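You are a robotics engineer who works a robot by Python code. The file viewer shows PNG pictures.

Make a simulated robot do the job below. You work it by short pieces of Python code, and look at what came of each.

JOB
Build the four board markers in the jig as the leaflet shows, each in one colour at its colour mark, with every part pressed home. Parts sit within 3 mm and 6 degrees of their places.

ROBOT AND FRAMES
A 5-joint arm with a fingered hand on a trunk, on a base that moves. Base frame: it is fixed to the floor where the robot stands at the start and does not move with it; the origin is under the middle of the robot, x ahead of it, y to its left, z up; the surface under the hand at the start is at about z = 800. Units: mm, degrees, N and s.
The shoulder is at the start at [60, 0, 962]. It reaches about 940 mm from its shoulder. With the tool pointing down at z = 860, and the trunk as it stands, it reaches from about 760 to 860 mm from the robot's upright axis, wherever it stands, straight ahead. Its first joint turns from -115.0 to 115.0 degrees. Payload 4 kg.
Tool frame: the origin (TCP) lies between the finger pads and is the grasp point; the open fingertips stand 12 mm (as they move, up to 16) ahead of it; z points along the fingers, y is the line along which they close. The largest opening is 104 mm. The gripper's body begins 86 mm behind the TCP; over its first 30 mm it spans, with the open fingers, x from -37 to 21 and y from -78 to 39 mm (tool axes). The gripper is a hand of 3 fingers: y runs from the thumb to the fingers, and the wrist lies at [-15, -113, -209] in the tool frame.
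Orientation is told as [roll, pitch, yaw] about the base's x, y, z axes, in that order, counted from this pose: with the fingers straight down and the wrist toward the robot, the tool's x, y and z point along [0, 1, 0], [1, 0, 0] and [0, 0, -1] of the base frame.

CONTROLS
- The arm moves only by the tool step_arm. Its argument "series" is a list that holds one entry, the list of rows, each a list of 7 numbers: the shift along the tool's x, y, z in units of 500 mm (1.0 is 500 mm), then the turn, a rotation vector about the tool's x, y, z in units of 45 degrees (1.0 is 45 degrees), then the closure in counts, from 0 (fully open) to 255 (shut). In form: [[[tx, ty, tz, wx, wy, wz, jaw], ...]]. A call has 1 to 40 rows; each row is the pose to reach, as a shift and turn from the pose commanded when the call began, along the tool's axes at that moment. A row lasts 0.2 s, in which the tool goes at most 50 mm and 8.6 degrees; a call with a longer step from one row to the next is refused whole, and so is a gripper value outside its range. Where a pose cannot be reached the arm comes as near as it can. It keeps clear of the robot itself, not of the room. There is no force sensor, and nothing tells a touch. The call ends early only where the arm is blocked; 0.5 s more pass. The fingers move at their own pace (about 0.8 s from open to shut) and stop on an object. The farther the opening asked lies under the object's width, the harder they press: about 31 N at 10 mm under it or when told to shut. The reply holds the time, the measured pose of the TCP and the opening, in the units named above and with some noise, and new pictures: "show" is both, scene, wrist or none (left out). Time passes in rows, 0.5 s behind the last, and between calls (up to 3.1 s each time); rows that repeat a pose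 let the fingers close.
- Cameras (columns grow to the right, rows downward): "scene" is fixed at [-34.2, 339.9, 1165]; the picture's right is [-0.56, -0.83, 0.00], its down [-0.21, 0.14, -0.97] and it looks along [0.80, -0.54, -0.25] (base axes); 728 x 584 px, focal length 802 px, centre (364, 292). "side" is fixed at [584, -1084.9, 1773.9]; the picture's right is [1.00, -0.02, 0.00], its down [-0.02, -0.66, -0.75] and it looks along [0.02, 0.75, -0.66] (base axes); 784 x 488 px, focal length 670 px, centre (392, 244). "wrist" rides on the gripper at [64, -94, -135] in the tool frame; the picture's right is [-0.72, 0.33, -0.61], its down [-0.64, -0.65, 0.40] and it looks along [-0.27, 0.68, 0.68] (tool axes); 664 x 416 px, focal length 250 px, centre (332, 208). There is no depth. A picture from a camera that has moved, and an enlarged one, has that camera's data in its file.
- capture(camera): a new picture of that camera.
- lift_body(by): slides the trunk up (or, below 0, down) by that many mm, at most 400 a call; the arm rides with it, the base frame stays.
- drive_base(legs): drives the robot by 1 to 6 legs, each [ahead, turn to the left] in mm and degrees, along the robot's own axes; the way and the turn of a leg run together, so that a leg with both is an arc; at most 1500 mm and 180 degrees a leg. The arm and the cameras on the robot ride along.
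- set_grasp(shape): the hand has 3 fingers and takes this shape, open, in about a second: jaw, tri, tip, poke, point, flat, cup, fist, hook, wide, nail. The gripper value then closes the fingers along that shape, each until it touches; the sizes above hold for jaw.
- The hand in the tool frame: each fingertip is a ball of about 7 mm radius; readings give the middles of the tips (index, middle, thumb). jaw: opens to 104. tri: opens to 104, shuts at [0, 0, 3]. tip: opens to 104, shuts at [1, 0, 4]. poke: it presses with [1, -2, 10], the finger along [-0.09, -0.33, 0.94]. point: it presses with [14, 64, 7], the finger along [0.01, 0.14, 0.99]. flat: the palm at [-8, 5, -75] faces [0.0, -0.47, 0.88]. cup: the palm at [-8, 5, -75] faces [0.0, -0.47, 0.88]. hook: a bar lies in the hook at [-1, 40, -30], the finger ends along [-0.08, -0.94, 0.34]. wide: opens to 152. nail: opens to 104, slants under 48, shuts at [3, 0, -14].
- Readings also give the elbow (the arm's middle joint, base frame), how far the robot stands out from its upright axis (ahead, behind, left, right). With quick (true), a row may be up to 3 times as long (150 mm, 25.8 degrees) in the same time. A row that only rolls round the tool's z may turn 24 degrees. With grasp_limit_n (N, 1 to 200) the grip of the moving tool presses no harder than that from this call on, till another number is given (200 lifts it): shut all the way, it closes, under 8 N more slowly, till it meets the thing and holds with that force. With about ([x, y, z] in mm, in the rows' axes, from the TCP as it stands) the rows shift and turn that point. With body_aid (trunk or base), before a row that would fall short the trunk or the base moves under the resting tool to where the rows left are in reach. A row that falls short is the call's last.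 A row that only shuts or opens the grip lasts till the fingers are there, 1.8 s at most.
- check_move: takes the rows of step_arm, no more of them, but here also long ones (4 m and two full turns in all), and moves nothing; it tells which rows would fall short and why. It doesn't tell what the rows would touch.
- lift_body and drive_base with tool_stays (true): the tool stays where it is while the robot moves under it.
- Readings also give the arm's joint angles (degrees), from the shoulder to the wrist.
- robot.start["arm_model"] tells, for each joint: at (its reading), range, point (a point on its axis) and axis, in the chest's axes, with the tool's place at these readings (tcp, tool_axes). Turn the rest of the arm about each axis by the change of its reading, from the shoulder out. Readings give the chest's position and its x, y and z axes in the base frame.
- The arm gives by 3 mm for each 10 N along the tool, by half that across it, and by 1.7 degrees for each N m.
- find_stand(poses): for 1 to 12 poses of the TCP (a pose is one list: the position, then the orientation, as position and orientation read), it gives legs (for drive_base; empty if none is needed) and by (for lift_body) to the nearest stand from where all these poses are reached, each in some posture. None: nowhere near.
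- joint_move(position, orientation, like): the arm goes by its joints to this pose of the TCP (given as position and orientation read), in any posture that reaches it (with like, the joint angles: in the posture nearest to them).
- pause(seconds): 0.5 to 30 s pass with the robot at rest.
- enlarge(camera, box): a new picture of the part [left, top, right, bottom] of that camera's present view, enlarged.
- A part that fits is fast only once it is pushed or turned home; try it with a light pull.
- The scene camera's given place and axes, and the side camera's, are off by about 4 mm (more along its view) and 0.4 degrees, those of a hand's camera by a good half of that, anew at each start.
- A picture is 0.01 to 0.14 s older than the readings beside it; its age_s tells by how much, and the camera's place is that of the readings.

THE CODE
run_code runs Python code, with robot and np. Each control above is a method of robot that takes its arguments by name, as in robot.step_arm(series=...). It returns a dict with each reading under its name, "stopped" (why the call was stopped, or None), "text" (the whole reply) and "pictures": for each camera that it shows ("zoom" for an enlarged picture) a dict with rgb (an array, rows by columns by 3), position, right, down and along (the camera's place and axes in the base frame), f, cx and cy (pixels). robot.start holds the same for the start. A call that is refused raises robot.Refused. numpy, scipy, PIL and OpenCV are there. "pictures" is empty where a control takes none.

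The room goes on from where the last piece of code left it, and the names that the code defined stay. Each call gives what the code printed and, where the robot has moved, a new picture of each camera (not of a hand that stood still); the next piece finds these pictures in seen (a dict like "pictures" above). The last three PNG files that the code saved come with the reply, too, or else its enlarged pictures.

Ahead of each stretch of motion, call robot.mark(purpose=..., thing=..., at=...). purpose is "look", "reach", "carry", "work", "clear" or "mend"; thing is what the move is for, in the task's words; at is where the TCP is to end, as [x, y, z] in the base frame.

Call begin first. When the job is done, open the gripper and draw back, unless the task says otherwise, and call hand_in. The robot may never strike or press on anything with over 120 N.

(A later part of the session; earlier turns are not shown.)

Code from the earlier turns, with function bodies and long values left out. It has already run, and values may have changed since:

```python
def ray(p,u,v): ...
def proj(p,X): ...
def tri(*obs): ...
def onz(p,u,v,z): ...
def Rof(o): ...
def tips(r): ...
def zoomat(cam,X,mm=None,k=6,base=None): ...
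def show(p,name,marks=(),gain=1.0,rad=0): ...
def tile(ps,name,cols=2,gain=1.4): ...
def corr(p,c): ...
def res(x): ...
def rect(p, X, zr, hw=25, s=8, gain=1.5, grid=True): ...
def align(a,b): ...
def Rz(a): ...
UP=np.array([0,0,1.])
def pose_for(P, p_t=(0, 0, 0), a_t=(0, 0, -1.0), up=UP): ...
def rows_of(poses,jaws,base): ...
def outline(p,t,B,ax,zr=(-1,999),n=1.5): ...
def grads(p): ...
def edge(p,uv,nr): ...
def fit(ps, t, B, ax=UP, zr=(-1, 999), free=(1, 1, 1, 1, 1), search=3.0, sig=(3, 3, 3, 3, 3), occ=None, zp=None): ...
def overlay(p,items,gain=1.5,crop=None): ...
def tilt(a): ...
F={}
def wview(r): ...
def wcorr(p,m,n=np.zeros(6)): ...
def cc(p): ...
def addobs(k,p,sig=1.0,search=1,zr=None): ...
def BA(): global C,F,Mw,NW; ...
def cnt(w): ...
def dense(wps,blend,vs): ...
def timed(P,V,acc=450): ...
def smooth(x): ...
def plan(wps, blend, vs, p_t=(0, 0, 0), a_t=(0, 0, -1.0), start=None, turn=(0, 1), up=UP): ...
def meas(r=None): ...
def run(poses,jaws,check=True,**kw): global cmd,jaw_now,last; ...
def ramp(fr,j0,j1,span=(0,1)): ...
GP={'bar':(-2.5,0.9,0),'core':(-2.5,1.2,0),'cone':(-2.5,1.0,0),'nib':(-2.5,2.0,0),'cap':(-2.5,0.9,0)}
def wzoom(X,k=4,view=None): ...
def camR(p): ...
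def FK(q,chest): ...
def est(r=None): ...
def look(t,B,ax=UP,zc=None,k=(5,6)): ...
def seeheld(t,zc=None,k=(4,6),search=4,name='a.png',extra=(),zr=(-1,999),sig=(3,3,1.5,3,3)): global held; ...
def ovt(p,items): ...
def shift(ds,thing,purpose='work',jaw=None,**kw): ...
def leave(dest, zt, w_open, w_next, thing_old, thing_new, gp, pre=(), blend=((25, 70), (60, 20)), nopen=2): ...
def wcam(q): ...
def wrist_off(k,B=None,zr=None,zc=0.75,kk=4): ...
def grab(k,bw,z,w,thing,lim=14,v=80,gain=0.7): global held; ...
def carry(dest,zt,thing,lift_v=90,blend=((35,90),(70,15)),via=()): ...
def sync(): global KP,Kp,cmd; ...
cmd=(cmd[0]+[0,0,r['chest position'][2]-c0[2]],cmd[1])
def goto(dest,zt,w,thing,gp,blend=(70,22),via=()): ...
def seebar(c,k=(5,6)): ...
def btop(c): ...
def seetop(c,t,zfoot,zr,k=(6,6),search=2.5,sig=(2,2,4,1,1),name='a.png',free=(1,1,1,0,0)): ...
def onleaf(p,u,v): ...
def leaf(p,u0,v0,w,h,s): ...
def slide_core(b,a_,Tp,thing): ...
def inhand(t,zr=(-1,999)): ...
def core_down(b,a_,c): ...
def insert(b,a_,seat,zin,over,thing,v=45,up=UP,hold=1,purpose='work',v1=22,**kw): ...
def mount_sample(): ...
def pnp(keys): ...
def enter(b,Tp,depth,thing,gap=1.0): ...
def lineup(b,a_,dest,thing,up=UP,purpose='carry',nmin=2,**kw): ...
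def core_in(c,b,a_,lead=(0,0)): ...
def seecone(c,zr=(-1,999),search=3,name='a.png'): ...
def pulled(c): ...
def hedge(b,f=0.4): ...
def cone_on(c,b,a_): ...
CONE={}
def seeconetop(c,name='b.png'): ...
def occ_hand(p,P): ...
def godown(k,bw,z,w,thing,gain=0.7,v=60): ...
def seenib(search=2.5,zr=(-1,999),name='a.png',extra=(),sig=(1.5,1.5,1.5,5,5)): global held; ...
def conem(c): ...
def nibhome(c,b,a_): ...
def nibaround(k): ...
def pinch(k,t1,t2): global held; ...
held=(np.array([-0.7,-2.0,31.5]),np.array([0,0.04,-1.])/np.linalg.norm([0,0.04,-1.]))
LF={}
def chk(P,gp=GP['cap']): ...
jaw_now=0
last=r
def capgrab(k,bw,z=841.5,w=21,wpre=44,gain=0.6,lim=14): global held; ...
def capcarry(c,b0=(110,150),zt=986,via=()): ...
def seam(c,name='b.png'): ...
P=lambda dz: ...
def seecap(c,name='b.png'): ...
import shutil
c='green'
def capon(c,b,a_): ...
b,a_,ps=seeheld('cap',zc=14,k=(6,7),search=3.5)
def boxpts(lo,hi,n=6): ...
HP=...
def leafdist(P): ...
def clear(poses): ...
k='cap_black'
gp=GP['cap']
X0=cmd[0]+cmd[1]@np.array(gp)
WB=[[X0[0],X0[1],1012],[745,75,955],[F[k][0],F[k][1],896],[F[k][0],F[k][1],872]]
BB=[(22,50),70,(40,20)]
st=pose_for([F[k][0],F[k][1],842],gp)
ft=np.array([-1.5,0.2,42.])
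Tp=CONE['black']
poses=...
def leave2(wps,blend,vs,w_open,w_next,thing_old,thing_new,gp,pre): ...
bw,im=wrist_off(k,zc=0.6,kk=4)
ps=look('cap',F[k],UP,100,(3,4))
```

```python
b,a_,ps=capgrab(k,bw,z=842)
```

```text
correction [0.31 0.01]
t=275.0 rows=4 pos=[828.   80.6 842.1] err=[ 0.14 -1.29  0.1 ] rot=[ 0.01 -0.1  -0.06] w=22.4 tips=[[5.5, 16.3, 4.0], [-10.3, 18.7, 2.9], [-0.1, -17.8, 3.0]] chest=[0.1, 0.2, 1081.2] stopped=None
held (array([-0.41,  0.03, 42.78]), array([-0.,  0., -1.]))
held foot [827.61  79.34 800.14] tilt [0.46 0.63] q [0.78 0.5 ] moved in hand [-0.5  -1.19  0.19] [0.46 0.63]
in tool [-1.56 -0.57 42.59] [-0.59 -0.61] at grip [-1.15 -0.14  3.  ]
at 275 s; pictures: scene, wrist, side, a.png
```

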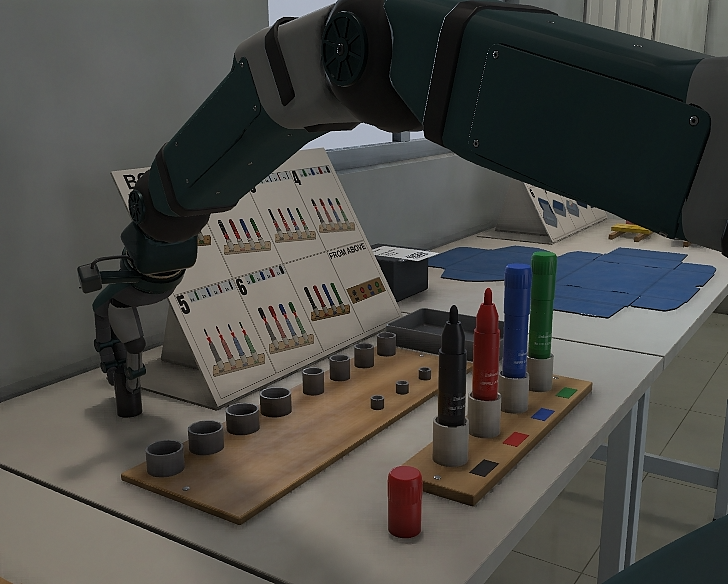

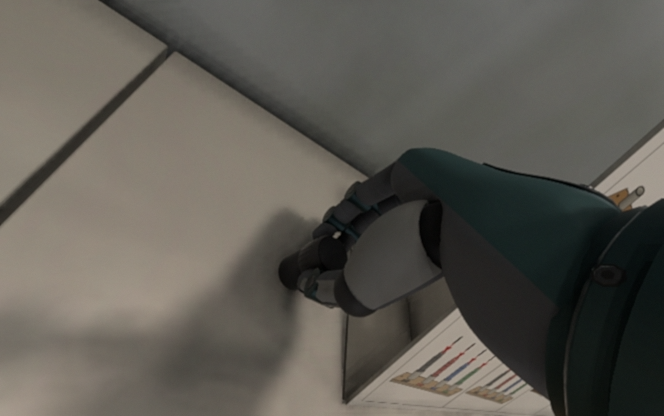

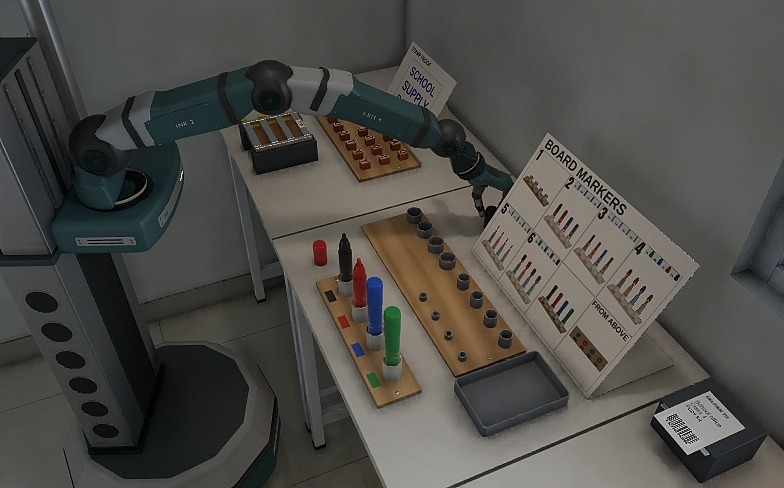

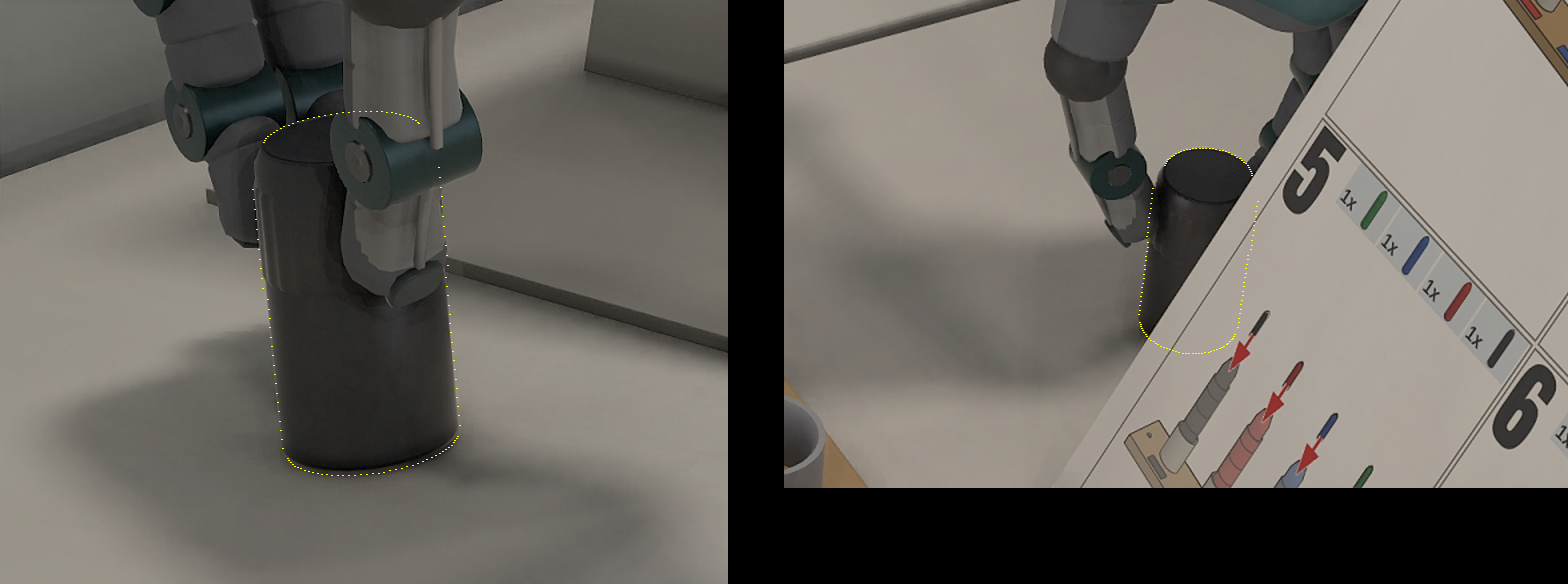

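```python
c='black';Tp=CONE[c];X0=cmd[0]+cmd[1]@held[0]
poses,fr=plan([[X0[0],X0[1],835],[745,68,940],[620,-40,986],[Tp[0],Tp[1],986],[Tp[0],Tp[1],956]],[(24,40),60,60,(60,17)],[120,200,230,230,100],held[0],held[1],turn=(0.2,0.8))
print(clear(poses));assert clear(poses).min()>9
robot.mark(purpose='carry',thing='black cap',at=[float(v) for v in poses[-1][0]]);run(poses,jaw_now);sync()
b,a_,ps=seeheld('cap',zc=18,k=(6,7),search=3.5,extra=[conem(c)]);print('off',b-Tp)
```

```text
[ 16.  11.  24.  30.  54.  89. 125. 159. 197. 234. 271. 298. 311. 307. 304.]
t=278.5 rows=15 pos=[ 513.7 -126.3  998.3] err=[ 0.68  2.16 -0.31] rot=[ 0.14 -0.24 -0.08] w=23.6 tips=[[5.5, 16.3, 4.0], [-10.9, 18.4, 4.2], [-0.1, -20.5, 2.5]] chest=[0.1, 0.2, 1081.2] stopped=None
sync [ 0.5   1.86  0.02  0.11 -0.23 -0.06] -> [ 0.07  0.42 -0.03  0.   -0.02 -0.02]
held foot [ 512.77 -127.78  956.24] tilt [ 0.19 -2.35] q [0.84 0.97] moved in hand [-0.46 -0.23  0.22] [ 0.42 -2.24]
in tool [-1.92 -0.92 42.36] [ 1.4  -1.72] at grip [-2.88  0.26  3.03]
off [0.22 1.71 6.58]
at 279 s; pictures: scene, wrist, side, a.png
```

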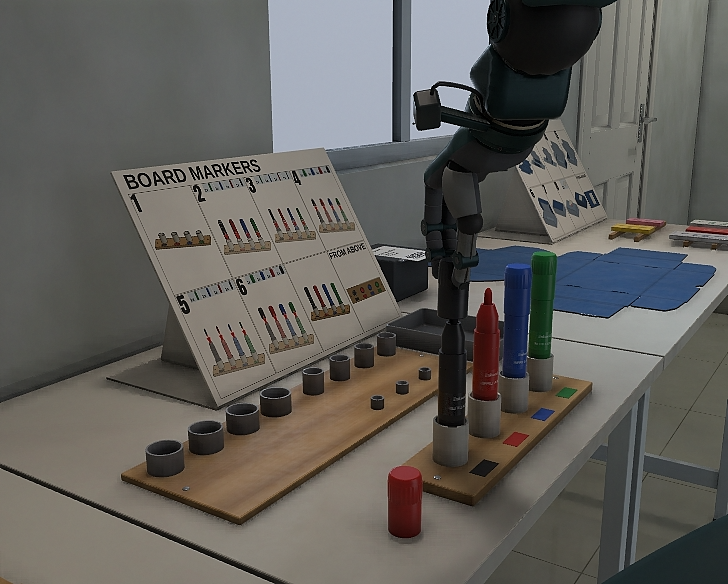

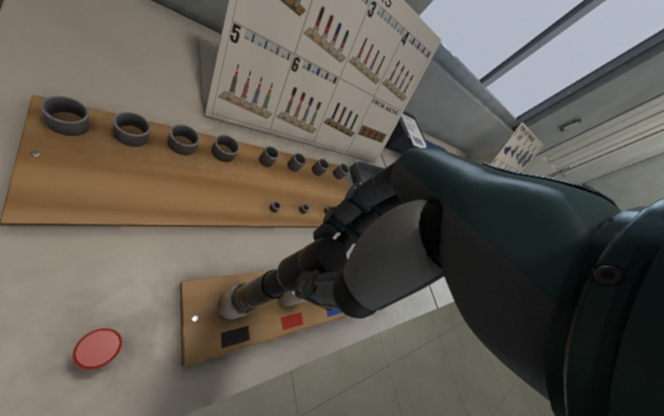

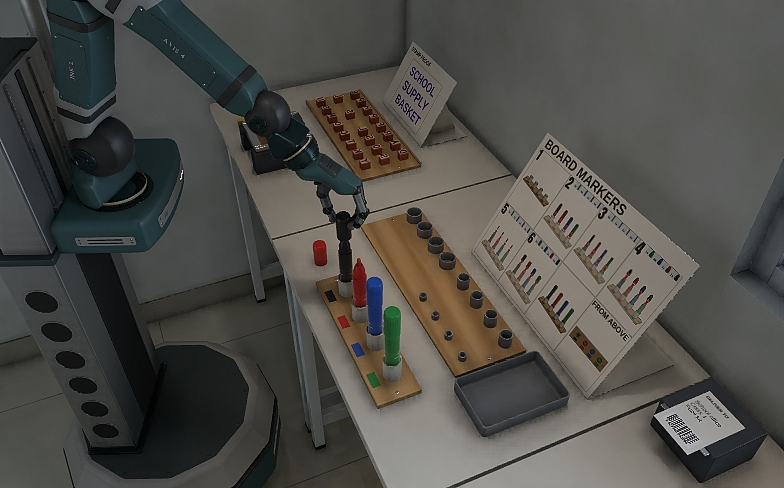

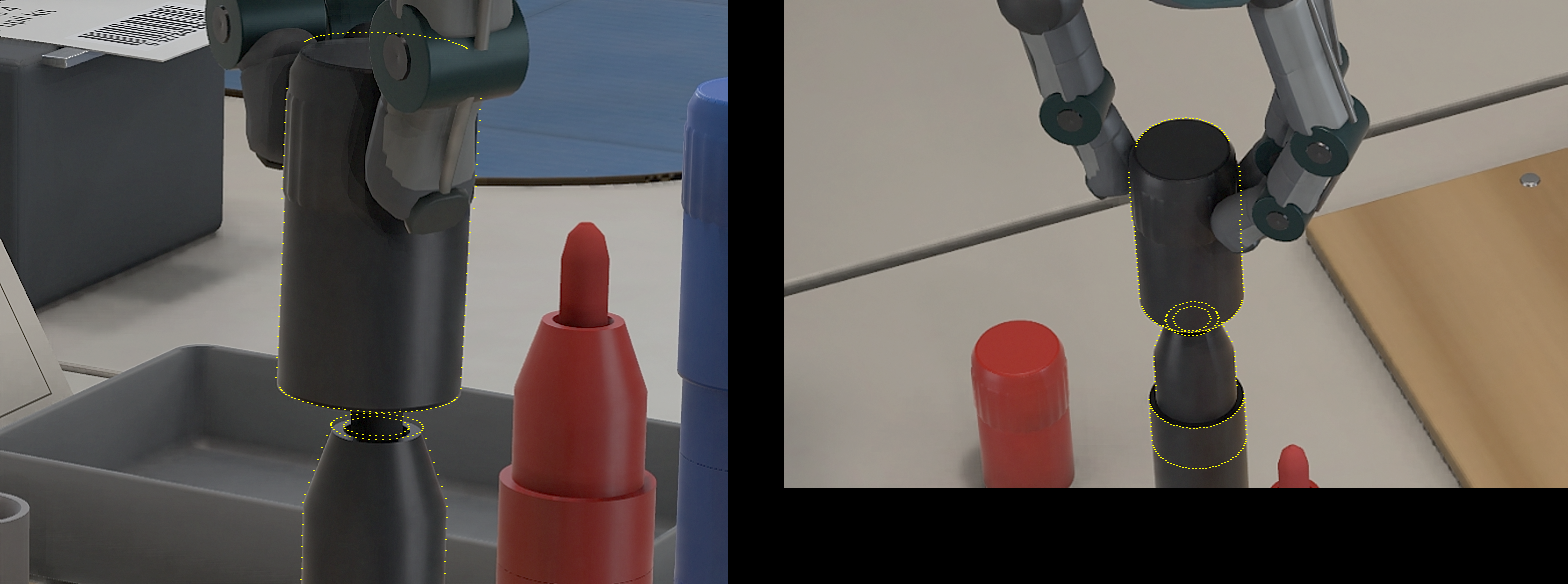

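```python
def capon(c,b,a_):
    Tp=CONE[c];th=c+' cap'
    insert(hedge(b,0.25),a_,[Tp[0],Tp[1],922.3],22,0.3,th,v=45,v1=35)
    b,a_,ps=seeheld('cap',zc=14,k=(6,7),search=3.5,name='a.png');print('off',b-Tp)
    assert b[2]<926 and np.linalg.norm(tilt(a_))<3.5,'not down'
    e=est()[0]-cmd[0];z0=922.2-b[2]+max(0,min(e[2],1.5));d=np.r_[0.4*(Tp[:2]-b[:2]),0];print('z0',z0)
    rows=[(cmd[0]+d+[0,0,z0+dz],cmd[1]) for dz in (-4,-8,-11.5)];rows=[cmd]+rows
    robot.mark(purpose='work',thing=th,at=[float(x) for x in rows[-1][0]])
    run(rows,cnt(11),grasp_limit_n=30);seam(c)
capon(c,b,a_)
```

```text
t=279.9 rows=5 pos=[ 513.5 -125.8  964.6] err=[0.76 1.84 0.31] rot=[ 0.03 -0.16  0.09] w=23.6 tips=[[5.5, 16.3, 4.0], [-11.5, 18.3, 3.1], [-0.9, -18.9, 3.3]] chest=[-0.1, 0.2, 1081.2] stopped=None
held foot [ 513.36 -129.27  922.38] tilt [0.1  0.09] q [0.92 0.92] moved in hand [-0.02  0.19 -0.27] [ 0.08 -0.04]
in tool [-1.73 -1.   42.63] [ 1.42 -1.81] at grip [-2.72  0.25  3.03]
off [  0.81   0.21 -27.29]
z0 0.48253315541376196
t=281.4 rows=4 pos=[ 513.5 -126.7  961.3] err=[1.08 1.03 8.02] rot=[-0.32 -0.69  0.09] w=19.6 tips=[[5.9, 14.7, 1.9], [-11.5, 18.3, 3.1], [-0.7, -15.7, 2.2]] chest=[-2.5, 0.9, 1081.4] stopped=None
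at 281 s; pictures: scene, wrist, side, a.png, b.png
```

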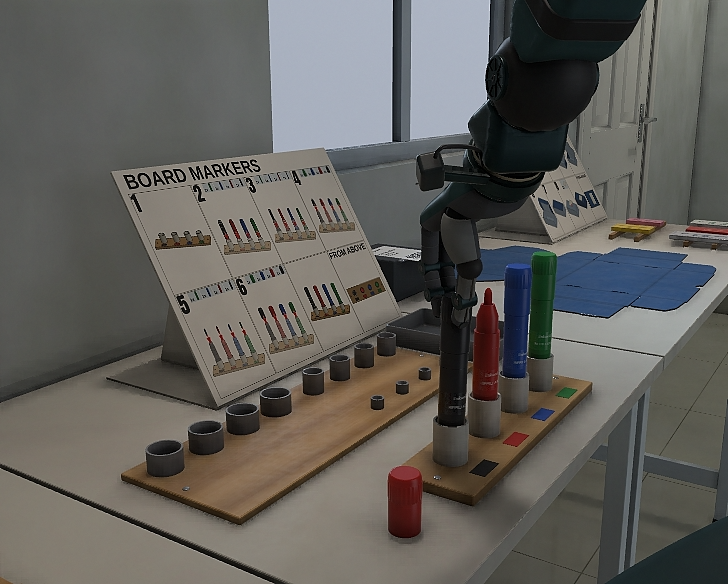

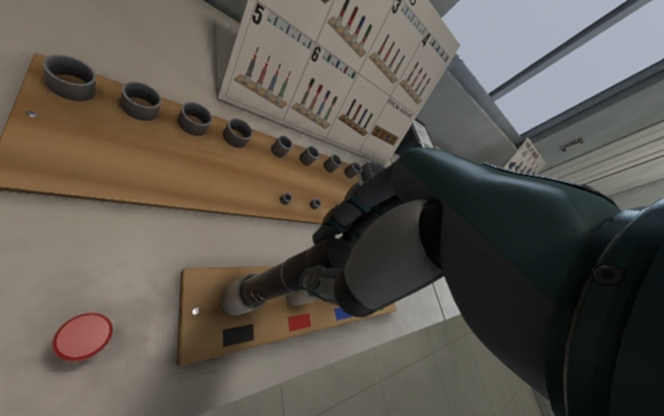

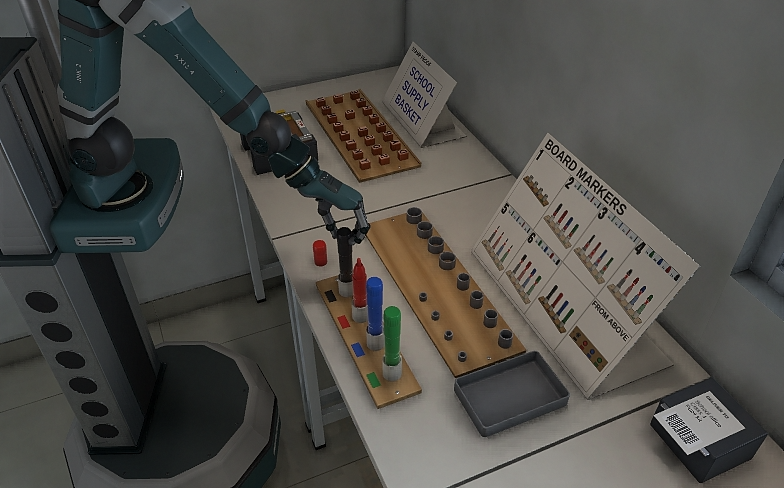

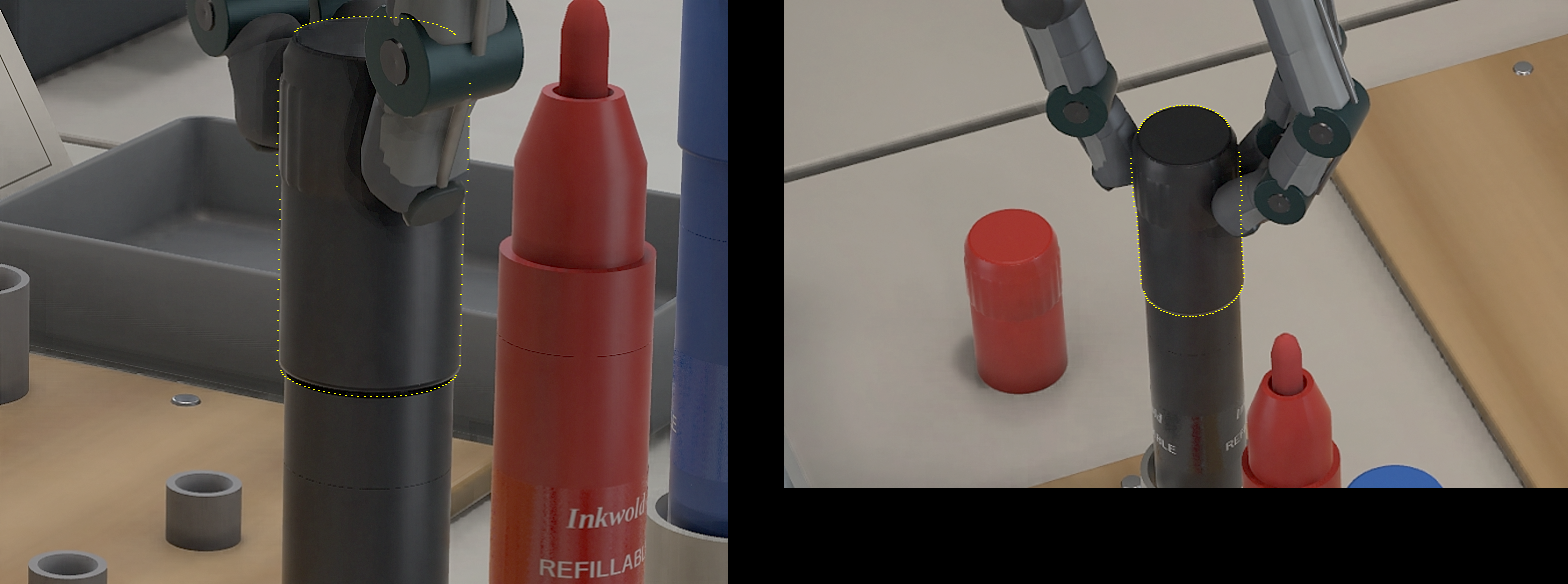

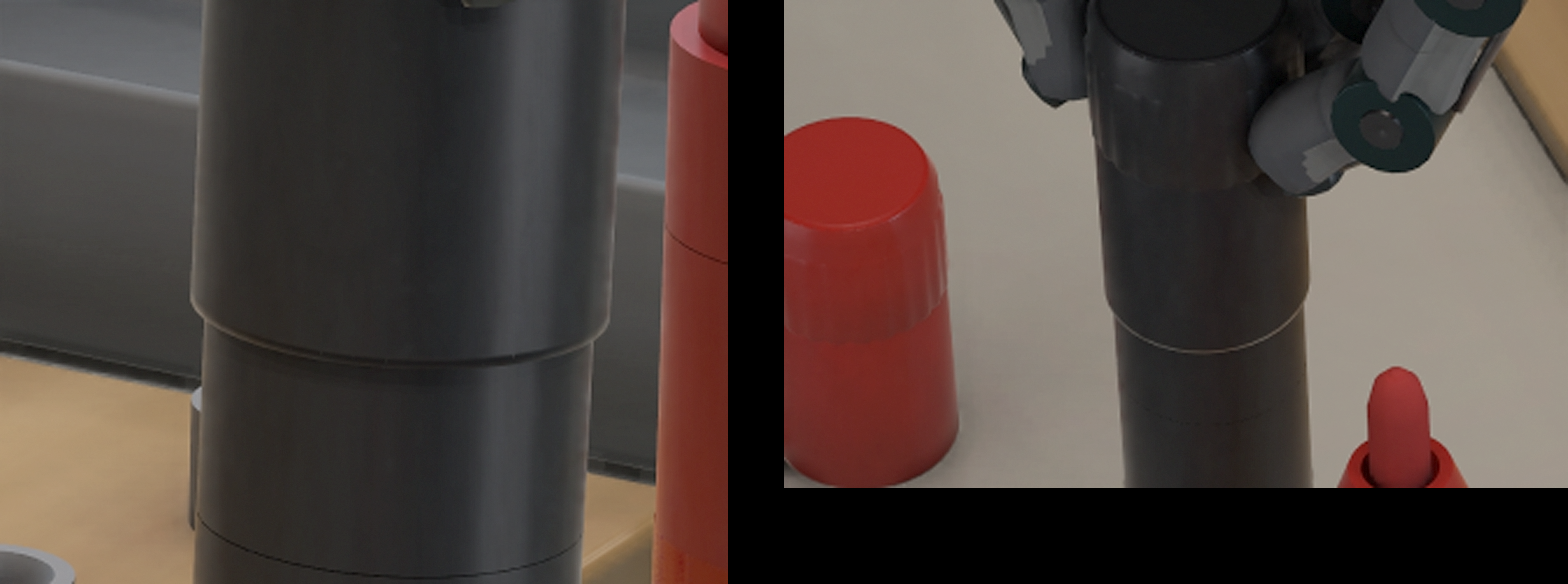

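```python
shift([7.5,12.5],'black cap',jaw=cnt(18),grasp_limit_n=14)
seam(c)
b,a_,ps=seeheld('cap',zc=14,k=(6,7),search=3.5);print('off',b-Tp)
k='cap_red';gp=GP['cap'];X0=cmd[0]+cmd[1]@np.array(gp)
WR=[[X0[0],X0[1],1012],[F[k][0],F[k][1],1012],[F[k][0],F[k][1],872]];BR=[(20,40),(70,100)]
poses,fr=plan(WR+[[F[k][0],F[k][1],842]],BR+[1],[130,200,130,100],gp,turn=(0.15,0.8));print(np.round([p for p,R in poses]))
print(robot.check_move(series=rows_of(poses,[jaw_now]*len(poses),cmd))['text'])
```

```text
t=282.3 rows=2 pos=[ 511.5 -128.5  965.5] err=[-0.92 -0.77 -0.28] rot=[-0.07 -0.13 -0.11] w=20.1 tips=[[5.9, 15.6, 3.4], [-11.5, 18.3, 3.6], [0.4, -18.4, 3.2]] chest=[-0.6, -0.2, 1081.2] stopped=None
held foot [ 511.69 -132.13  923.43] tilt [-0.03 -2.75] q [0.77 0.93] moved in hand [ 0.76 -1.15  0.48] [-0.2 -2.9]
in tool [-2.65  0.05 42.2 ] [ 4.28 -2.39] at grip [-5.57  1.68  3.14]
off [ -0.86  -2.64 -26.23]
[[ 512. -128.  973.]
 [ 512. -128.  994.]
 [ 507. -118. 1008.]
 [ 491.  -91. 1012.]
 [ 472.  -60. 1007.]
 [ 459.  -38.  988.]
 [ 453.  -28.  957.]
 [ 452.  -27.  931.]
 [ 452.  -27.  907.]
 [ 452.  -27.  883.]
 [ 452.  -27.  863.]
 [ 452.  -27.  847.]
 [ 452.  -27.  842.]]
every row is in reach
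fingertips at the last pose, as now bent (base frame): [[468.0, -23.0, 837.0], [470.0, -41.0, 837.0], [435.0, -27.0, 838.0]]
at 282 s; pictures: scene, wrist, side, b.png, a.png
```

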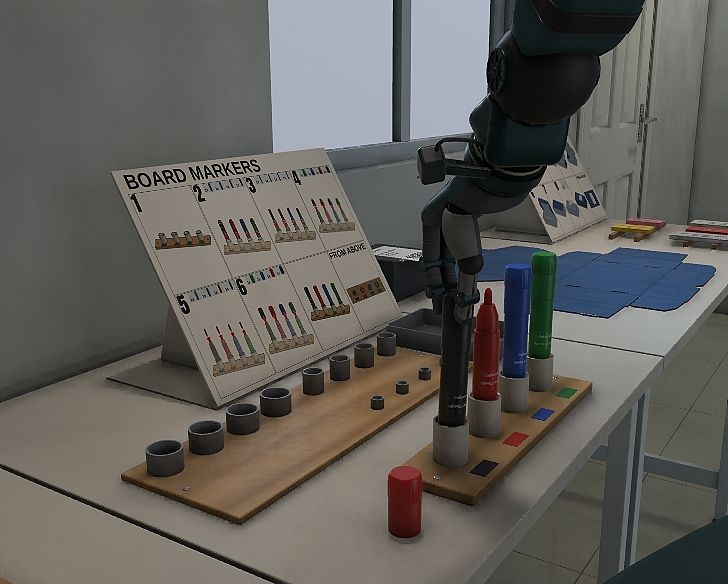

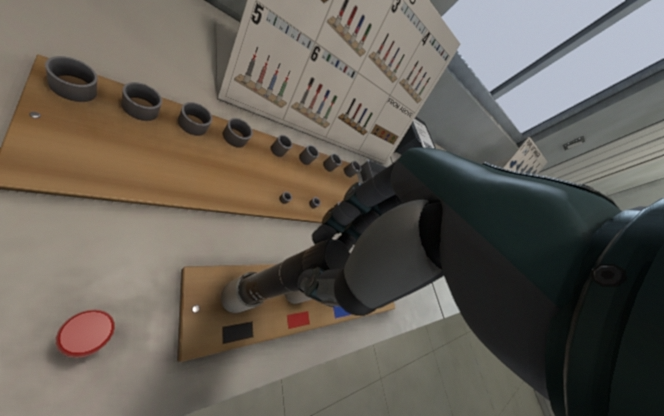

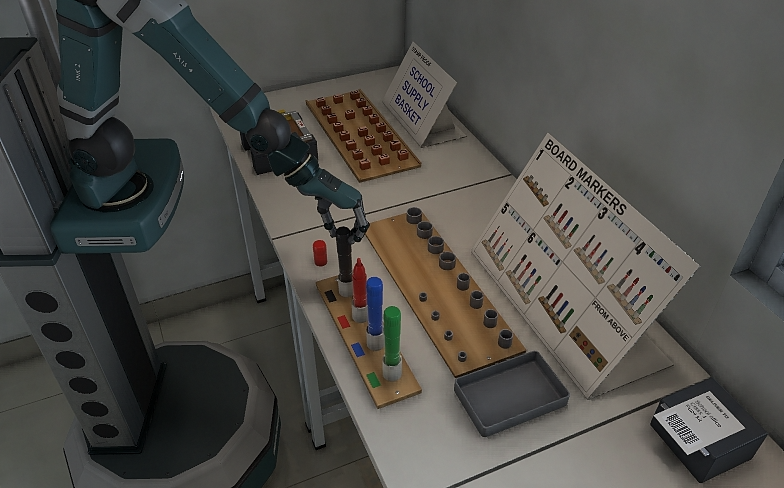

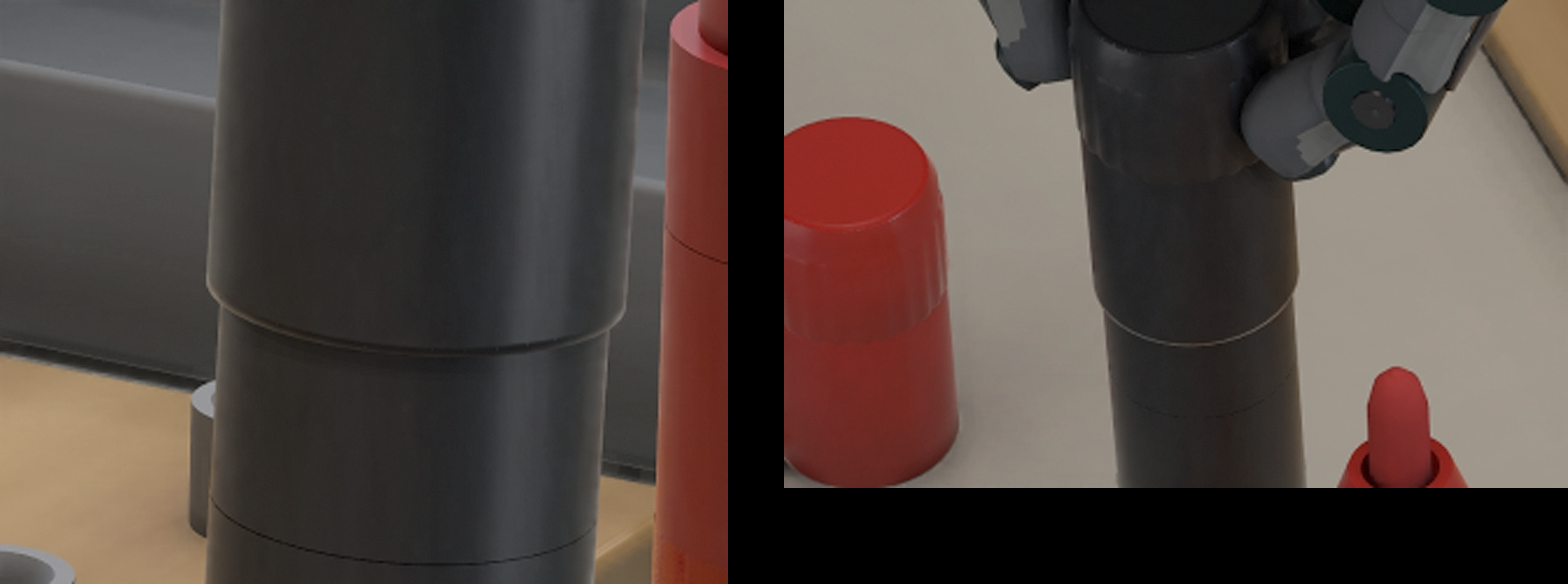

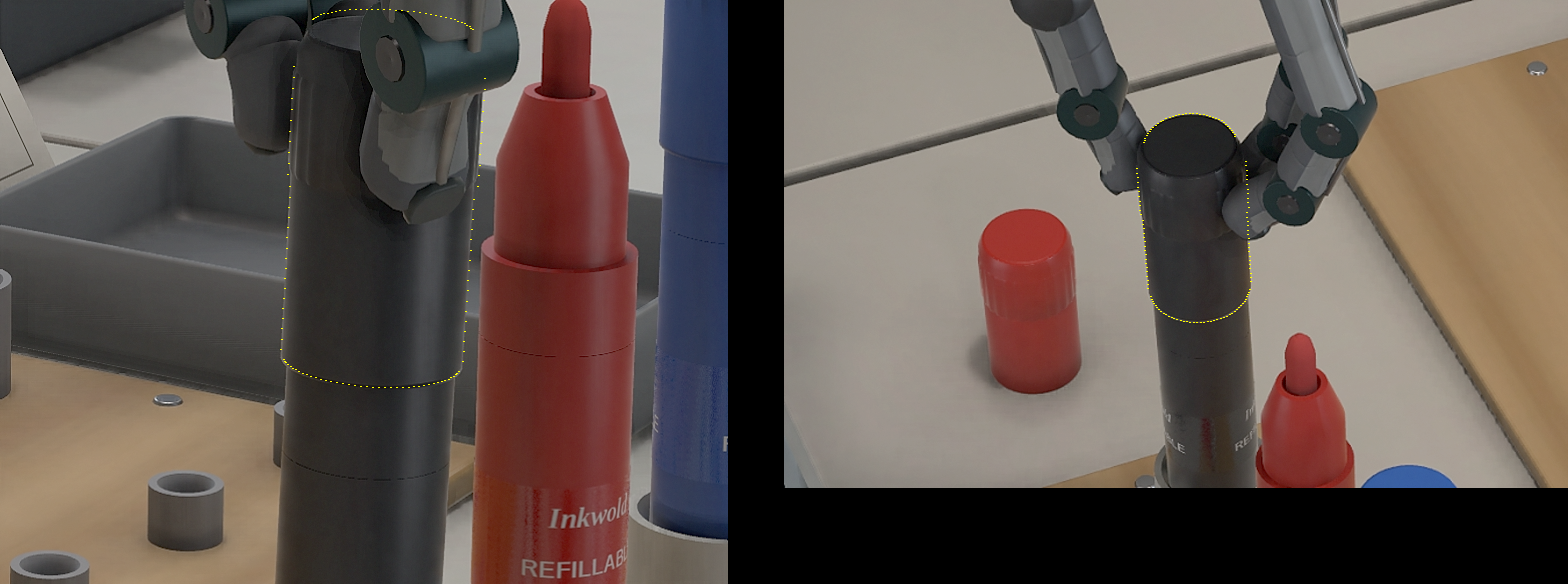

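```python
start=(cmd[0]+[0.5,3.0,-2.4],cmd[1]);robot.mark(purpose='clear',thing='black cap',at=[float(v) for v in start[0]])
run([start,start],[jaw_now,cnt(46)])
X0=cmd[0]+cmd[1]@np.array(gp);WR[0]=[X0[0],X0[1],1012]
poses,fr=plan(WR,BR,[130,200,120],gp,turn=(0.15,0.8));robot.mark(purpose='reach',thing='red cap',at=[float(v) for v in poses[-1][0]])
run(poses,jaw_now);sync();print(last['joint angles'])
seecap('black');seeconetop('red')
bw,im=wrist_off(k,zc=0.6,kk=4);tile([im],'a.png',1,1)
```

```text
t=283.7 rows=2 pos=[ 512.8 -123.7  963.1] err=[-0.12  1.03 -0.28] rot=[ 0.03 -0.16  0.19] w=45.4 tips=[[6.6, 29.7, 4.3], [-10.8, 30.0, 3.4], [-1.0, -31.2, 3.1]] chest=[-0.7, -0.2, 1081.4] stopped=None
t=286.3 rows=11 pos=[452.2 -26.4 869.9] err=[-0.19  0.88 -2.1 ] rot=[ 0.08 -0.21 -0.32] w=46.0 tips=[[6.6, 29.7, 4.3], [-10.8, 30.0, 3.4], [-1.0, -31.2, 3.1]] chest=[-0.8, -0.2, 1081.4] stopped=None
sync [-0.27  0.32 -1.61  0.09 -0.21 -0.25] -> [-0.    0.12 -0.46  0.   -0.04 -0.02]
[6.2, 14.8, 0.0, 145.2, 0.0, -17.2, 0.2]
black cap foot [ 511.98 -125.9   919.15] top [ 511.93 -125.65  972.15] [-0.05  0.28] [0.22 0.91]
red cone top [ 541.36 -198.95  949.91] [0.34 0.69]
wrist sees cap_red off [-1.21 -0.18 -0.  ] [0.89] in tool [-2.11 -0.66 -0.01] mount [  63.91  -95.1  -135.8 ] [  64.41  -95.22 -135.62]
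at 286 s; pictures: scene, wrist, side, b.png, a.png
```

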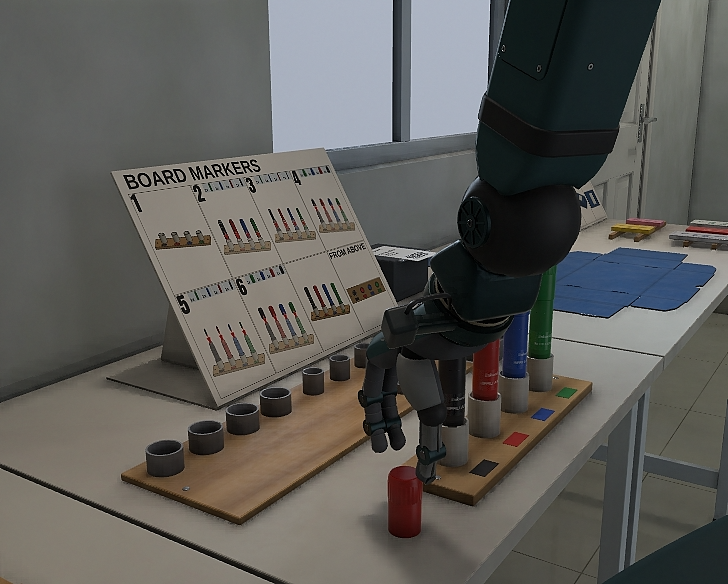

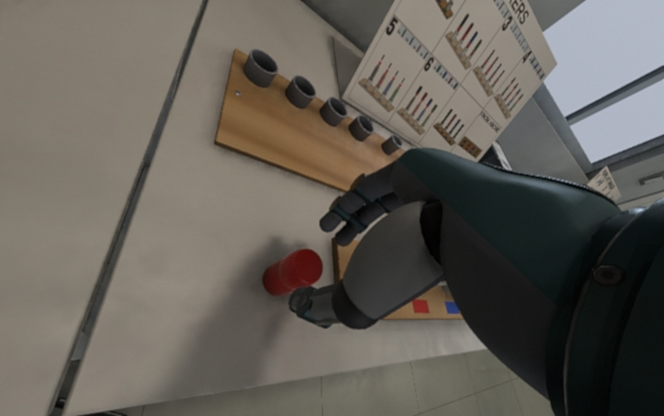

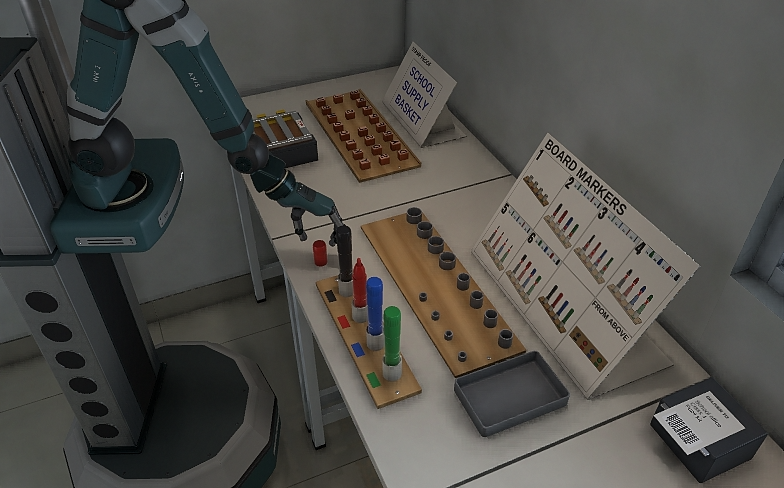

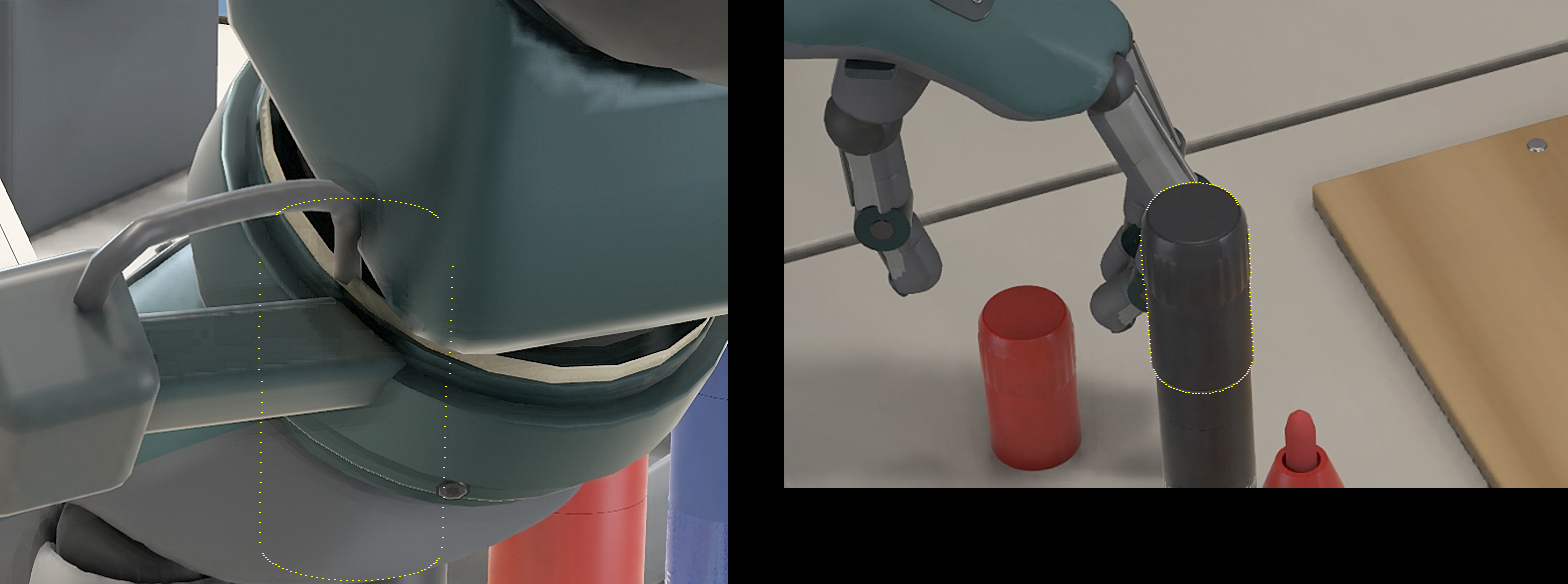

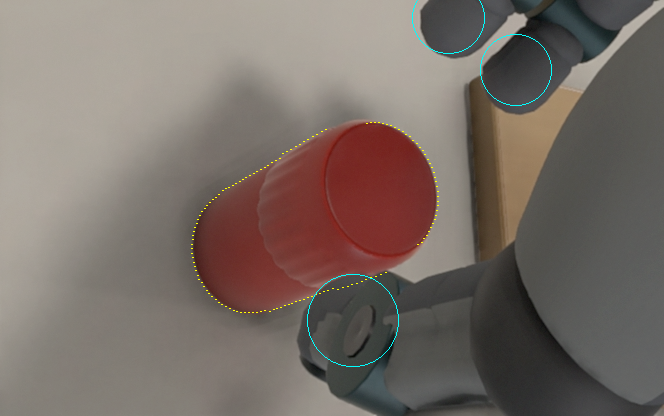

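```python
CONE['red']=np.array([541.37,-198.8,949.7])
b,a_,ps=capgrab(k,bw,z=842.5)
g=held[0]+held[1]*(held[0][2]-3);assert abs(g[0]+1.8)<2 and np.linalg.norm(tilt(a_))<3.5 and last['width']>18
shutil.copy('a.png','b.png')
c='red';Tp=CONE[c]
carry([Tp[0],Tp[1],956],992,'red cap',lift_v=160,blend=((100,55),(42,22)))
b,a_,ps=seeheld('cap',zc=18,k=(6,7),search=3.5,extra=[conem(c)]);print('off',b-Tp)
```

```text
correction [-0.55 -0.35]
t=288.5 rows=4 pos=[451.6 -26.6 842.9] err=[-0.23  0.92  0.4 ] rot=[ 0.18 -0.22 -0.08] w=24.2 tips=[[6.2, 18.2, 3.7], [-11.1, 17.6, 4.2], [0.0, -18.1, 1.5]] chest=[-0.7, -0.2, 1081.4] stopped=None
held (array([-1.78,  1.33, 42.85]), array([ 0.,  0., -1.]))
held foot [451.2  -29.18 800.26] tilt [ 1.6  -0.67] q [0.66 0.88] moved in hand [-1.22 -0.39  0.31] [ 1.6  -0.67]
in tool [-2.3   0.17 42.53] [ 0.33 -1.81] at grip [-2.52  1.41  3.02]
t=291.6 rows=13 pos=[ 540.2 -195.6  999.1] err=[-0.79  0.27  0.61] rot=[-0.1  -0.05 -0.03] w=20.3 tips=[[6.8, 17.6, 3.9], [-11.0, 17.2, 3.5], [0.1, -19.4, 2.6]] chest=[-0.8, -0.2, 1081.4] stopped=None
sync [-0.96  0.08  0.99 -0.06 -0.07 -0.02] -> [-0.21  0.04  0.24 -0.01 -0.01 -0.01]
held foot [ 539.35 -199.55  956.56] tilt [0.42 1.68] q [0.79 0.91] moved in hand [-1.11 -0.79 -0.43] [0.49 1.62]
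in tool [-3.46 -0.56 42.94] [-1.35 -1.62] at grip [-2.52  0.57  3.03]
off [-2.02 -0.75  6.86]
at 292 s; pictures: scene, wrist, side, b.png, a.png
```

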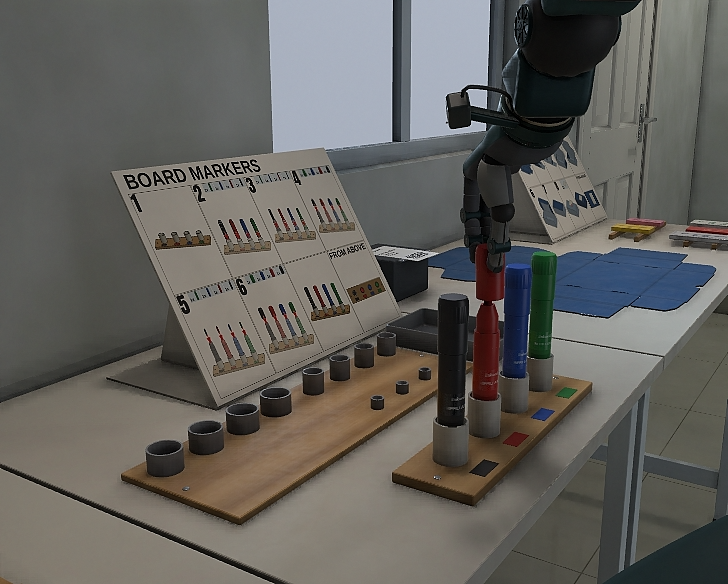

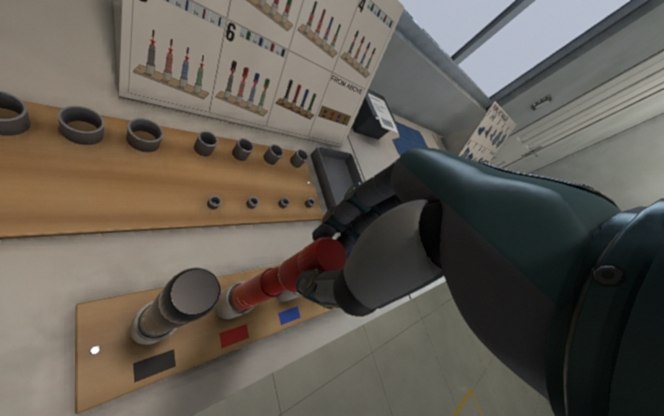

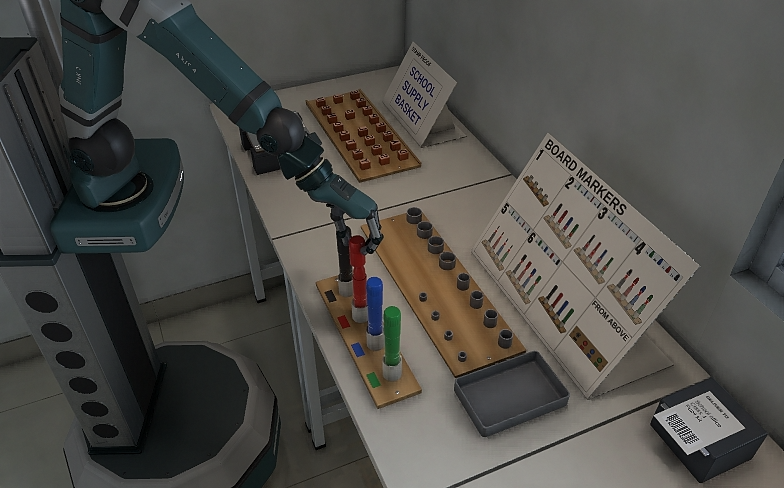

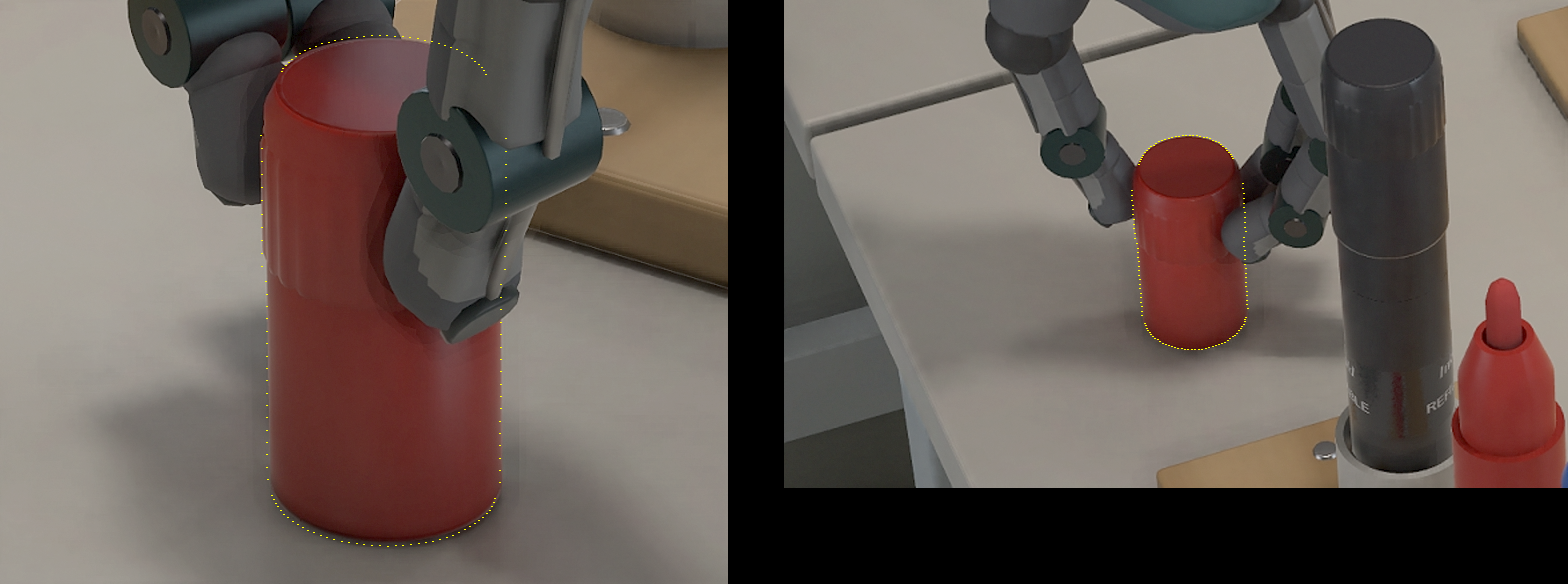

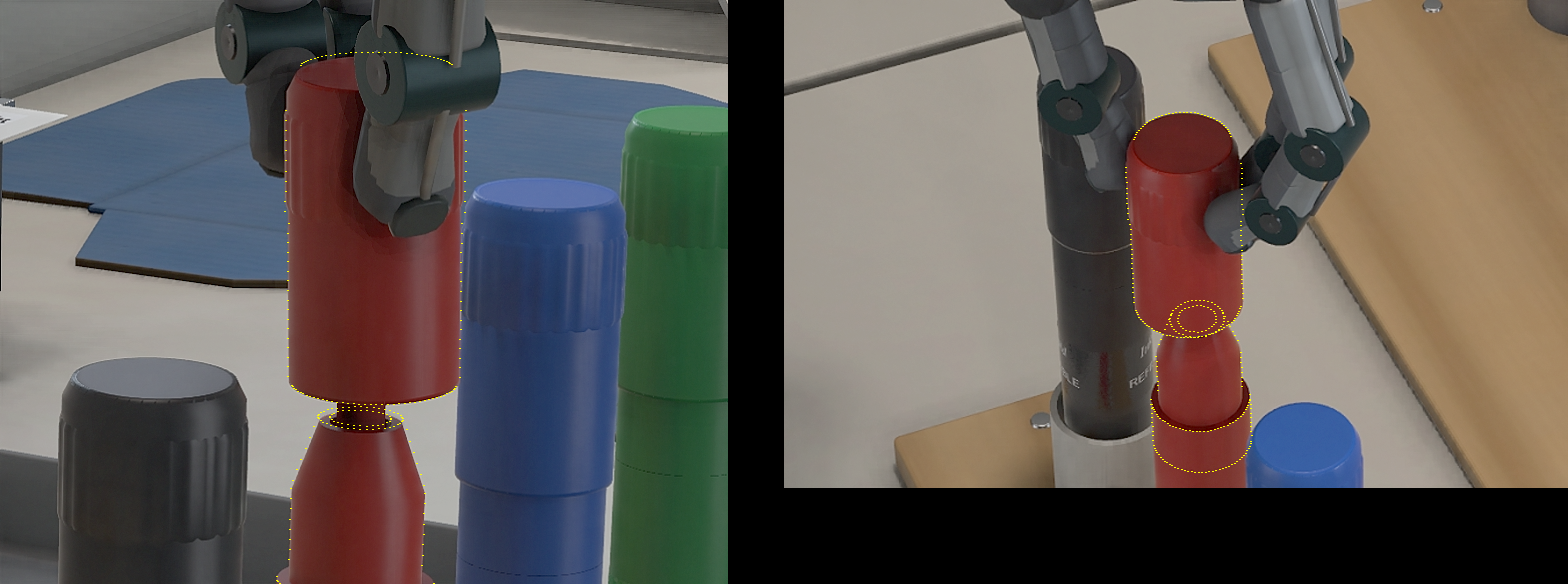

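```python
capon(c,b,a_)
```

```text
t=293.1 rows=5 pos=[ 543.7 -197.3  964.8] err=[ 1.29 -0.96  0.53] rot=[-0.13 -0.11  0.21] w=21.6 tips=[[6.8, 17.6, 3.9], [-11.0, 17.2, 3.5], [-0.4, -19.8, 2.8]] chest=[-0.9, -0.2, 1081.4] stopped=None
held foot [ 541.51 -198.5   922.37] tilt [ 0.28 -0.15] q [0.92 0.9 ] moved in hand [-1.03  1.4   0.  ] [ 0.32 -0.25]
in tool [-2.64 -2.09 42.91] [-1.26 -2.01] at grip [-1.76 -0.69  3.03]
off [  0.14   0.3  -27.33]
z0 0.9367288345458746
t=294.6 rows=4 pos=[ 542.6 -197.6  960.3] err=[ 0.25 -1.14  6.6 ] rot=[-0.26 -0.38  0.11] w=19.5 tips=[[9.9, 14.0, 3.2], [-11.6, 15.7, 2.4], [0.1, -17.2, 2.5]] chest=[-0.2, 1.8, 1080.5] stopped=None
at 295 s; pictures: scene, wrist, side, a.png, b.png
```

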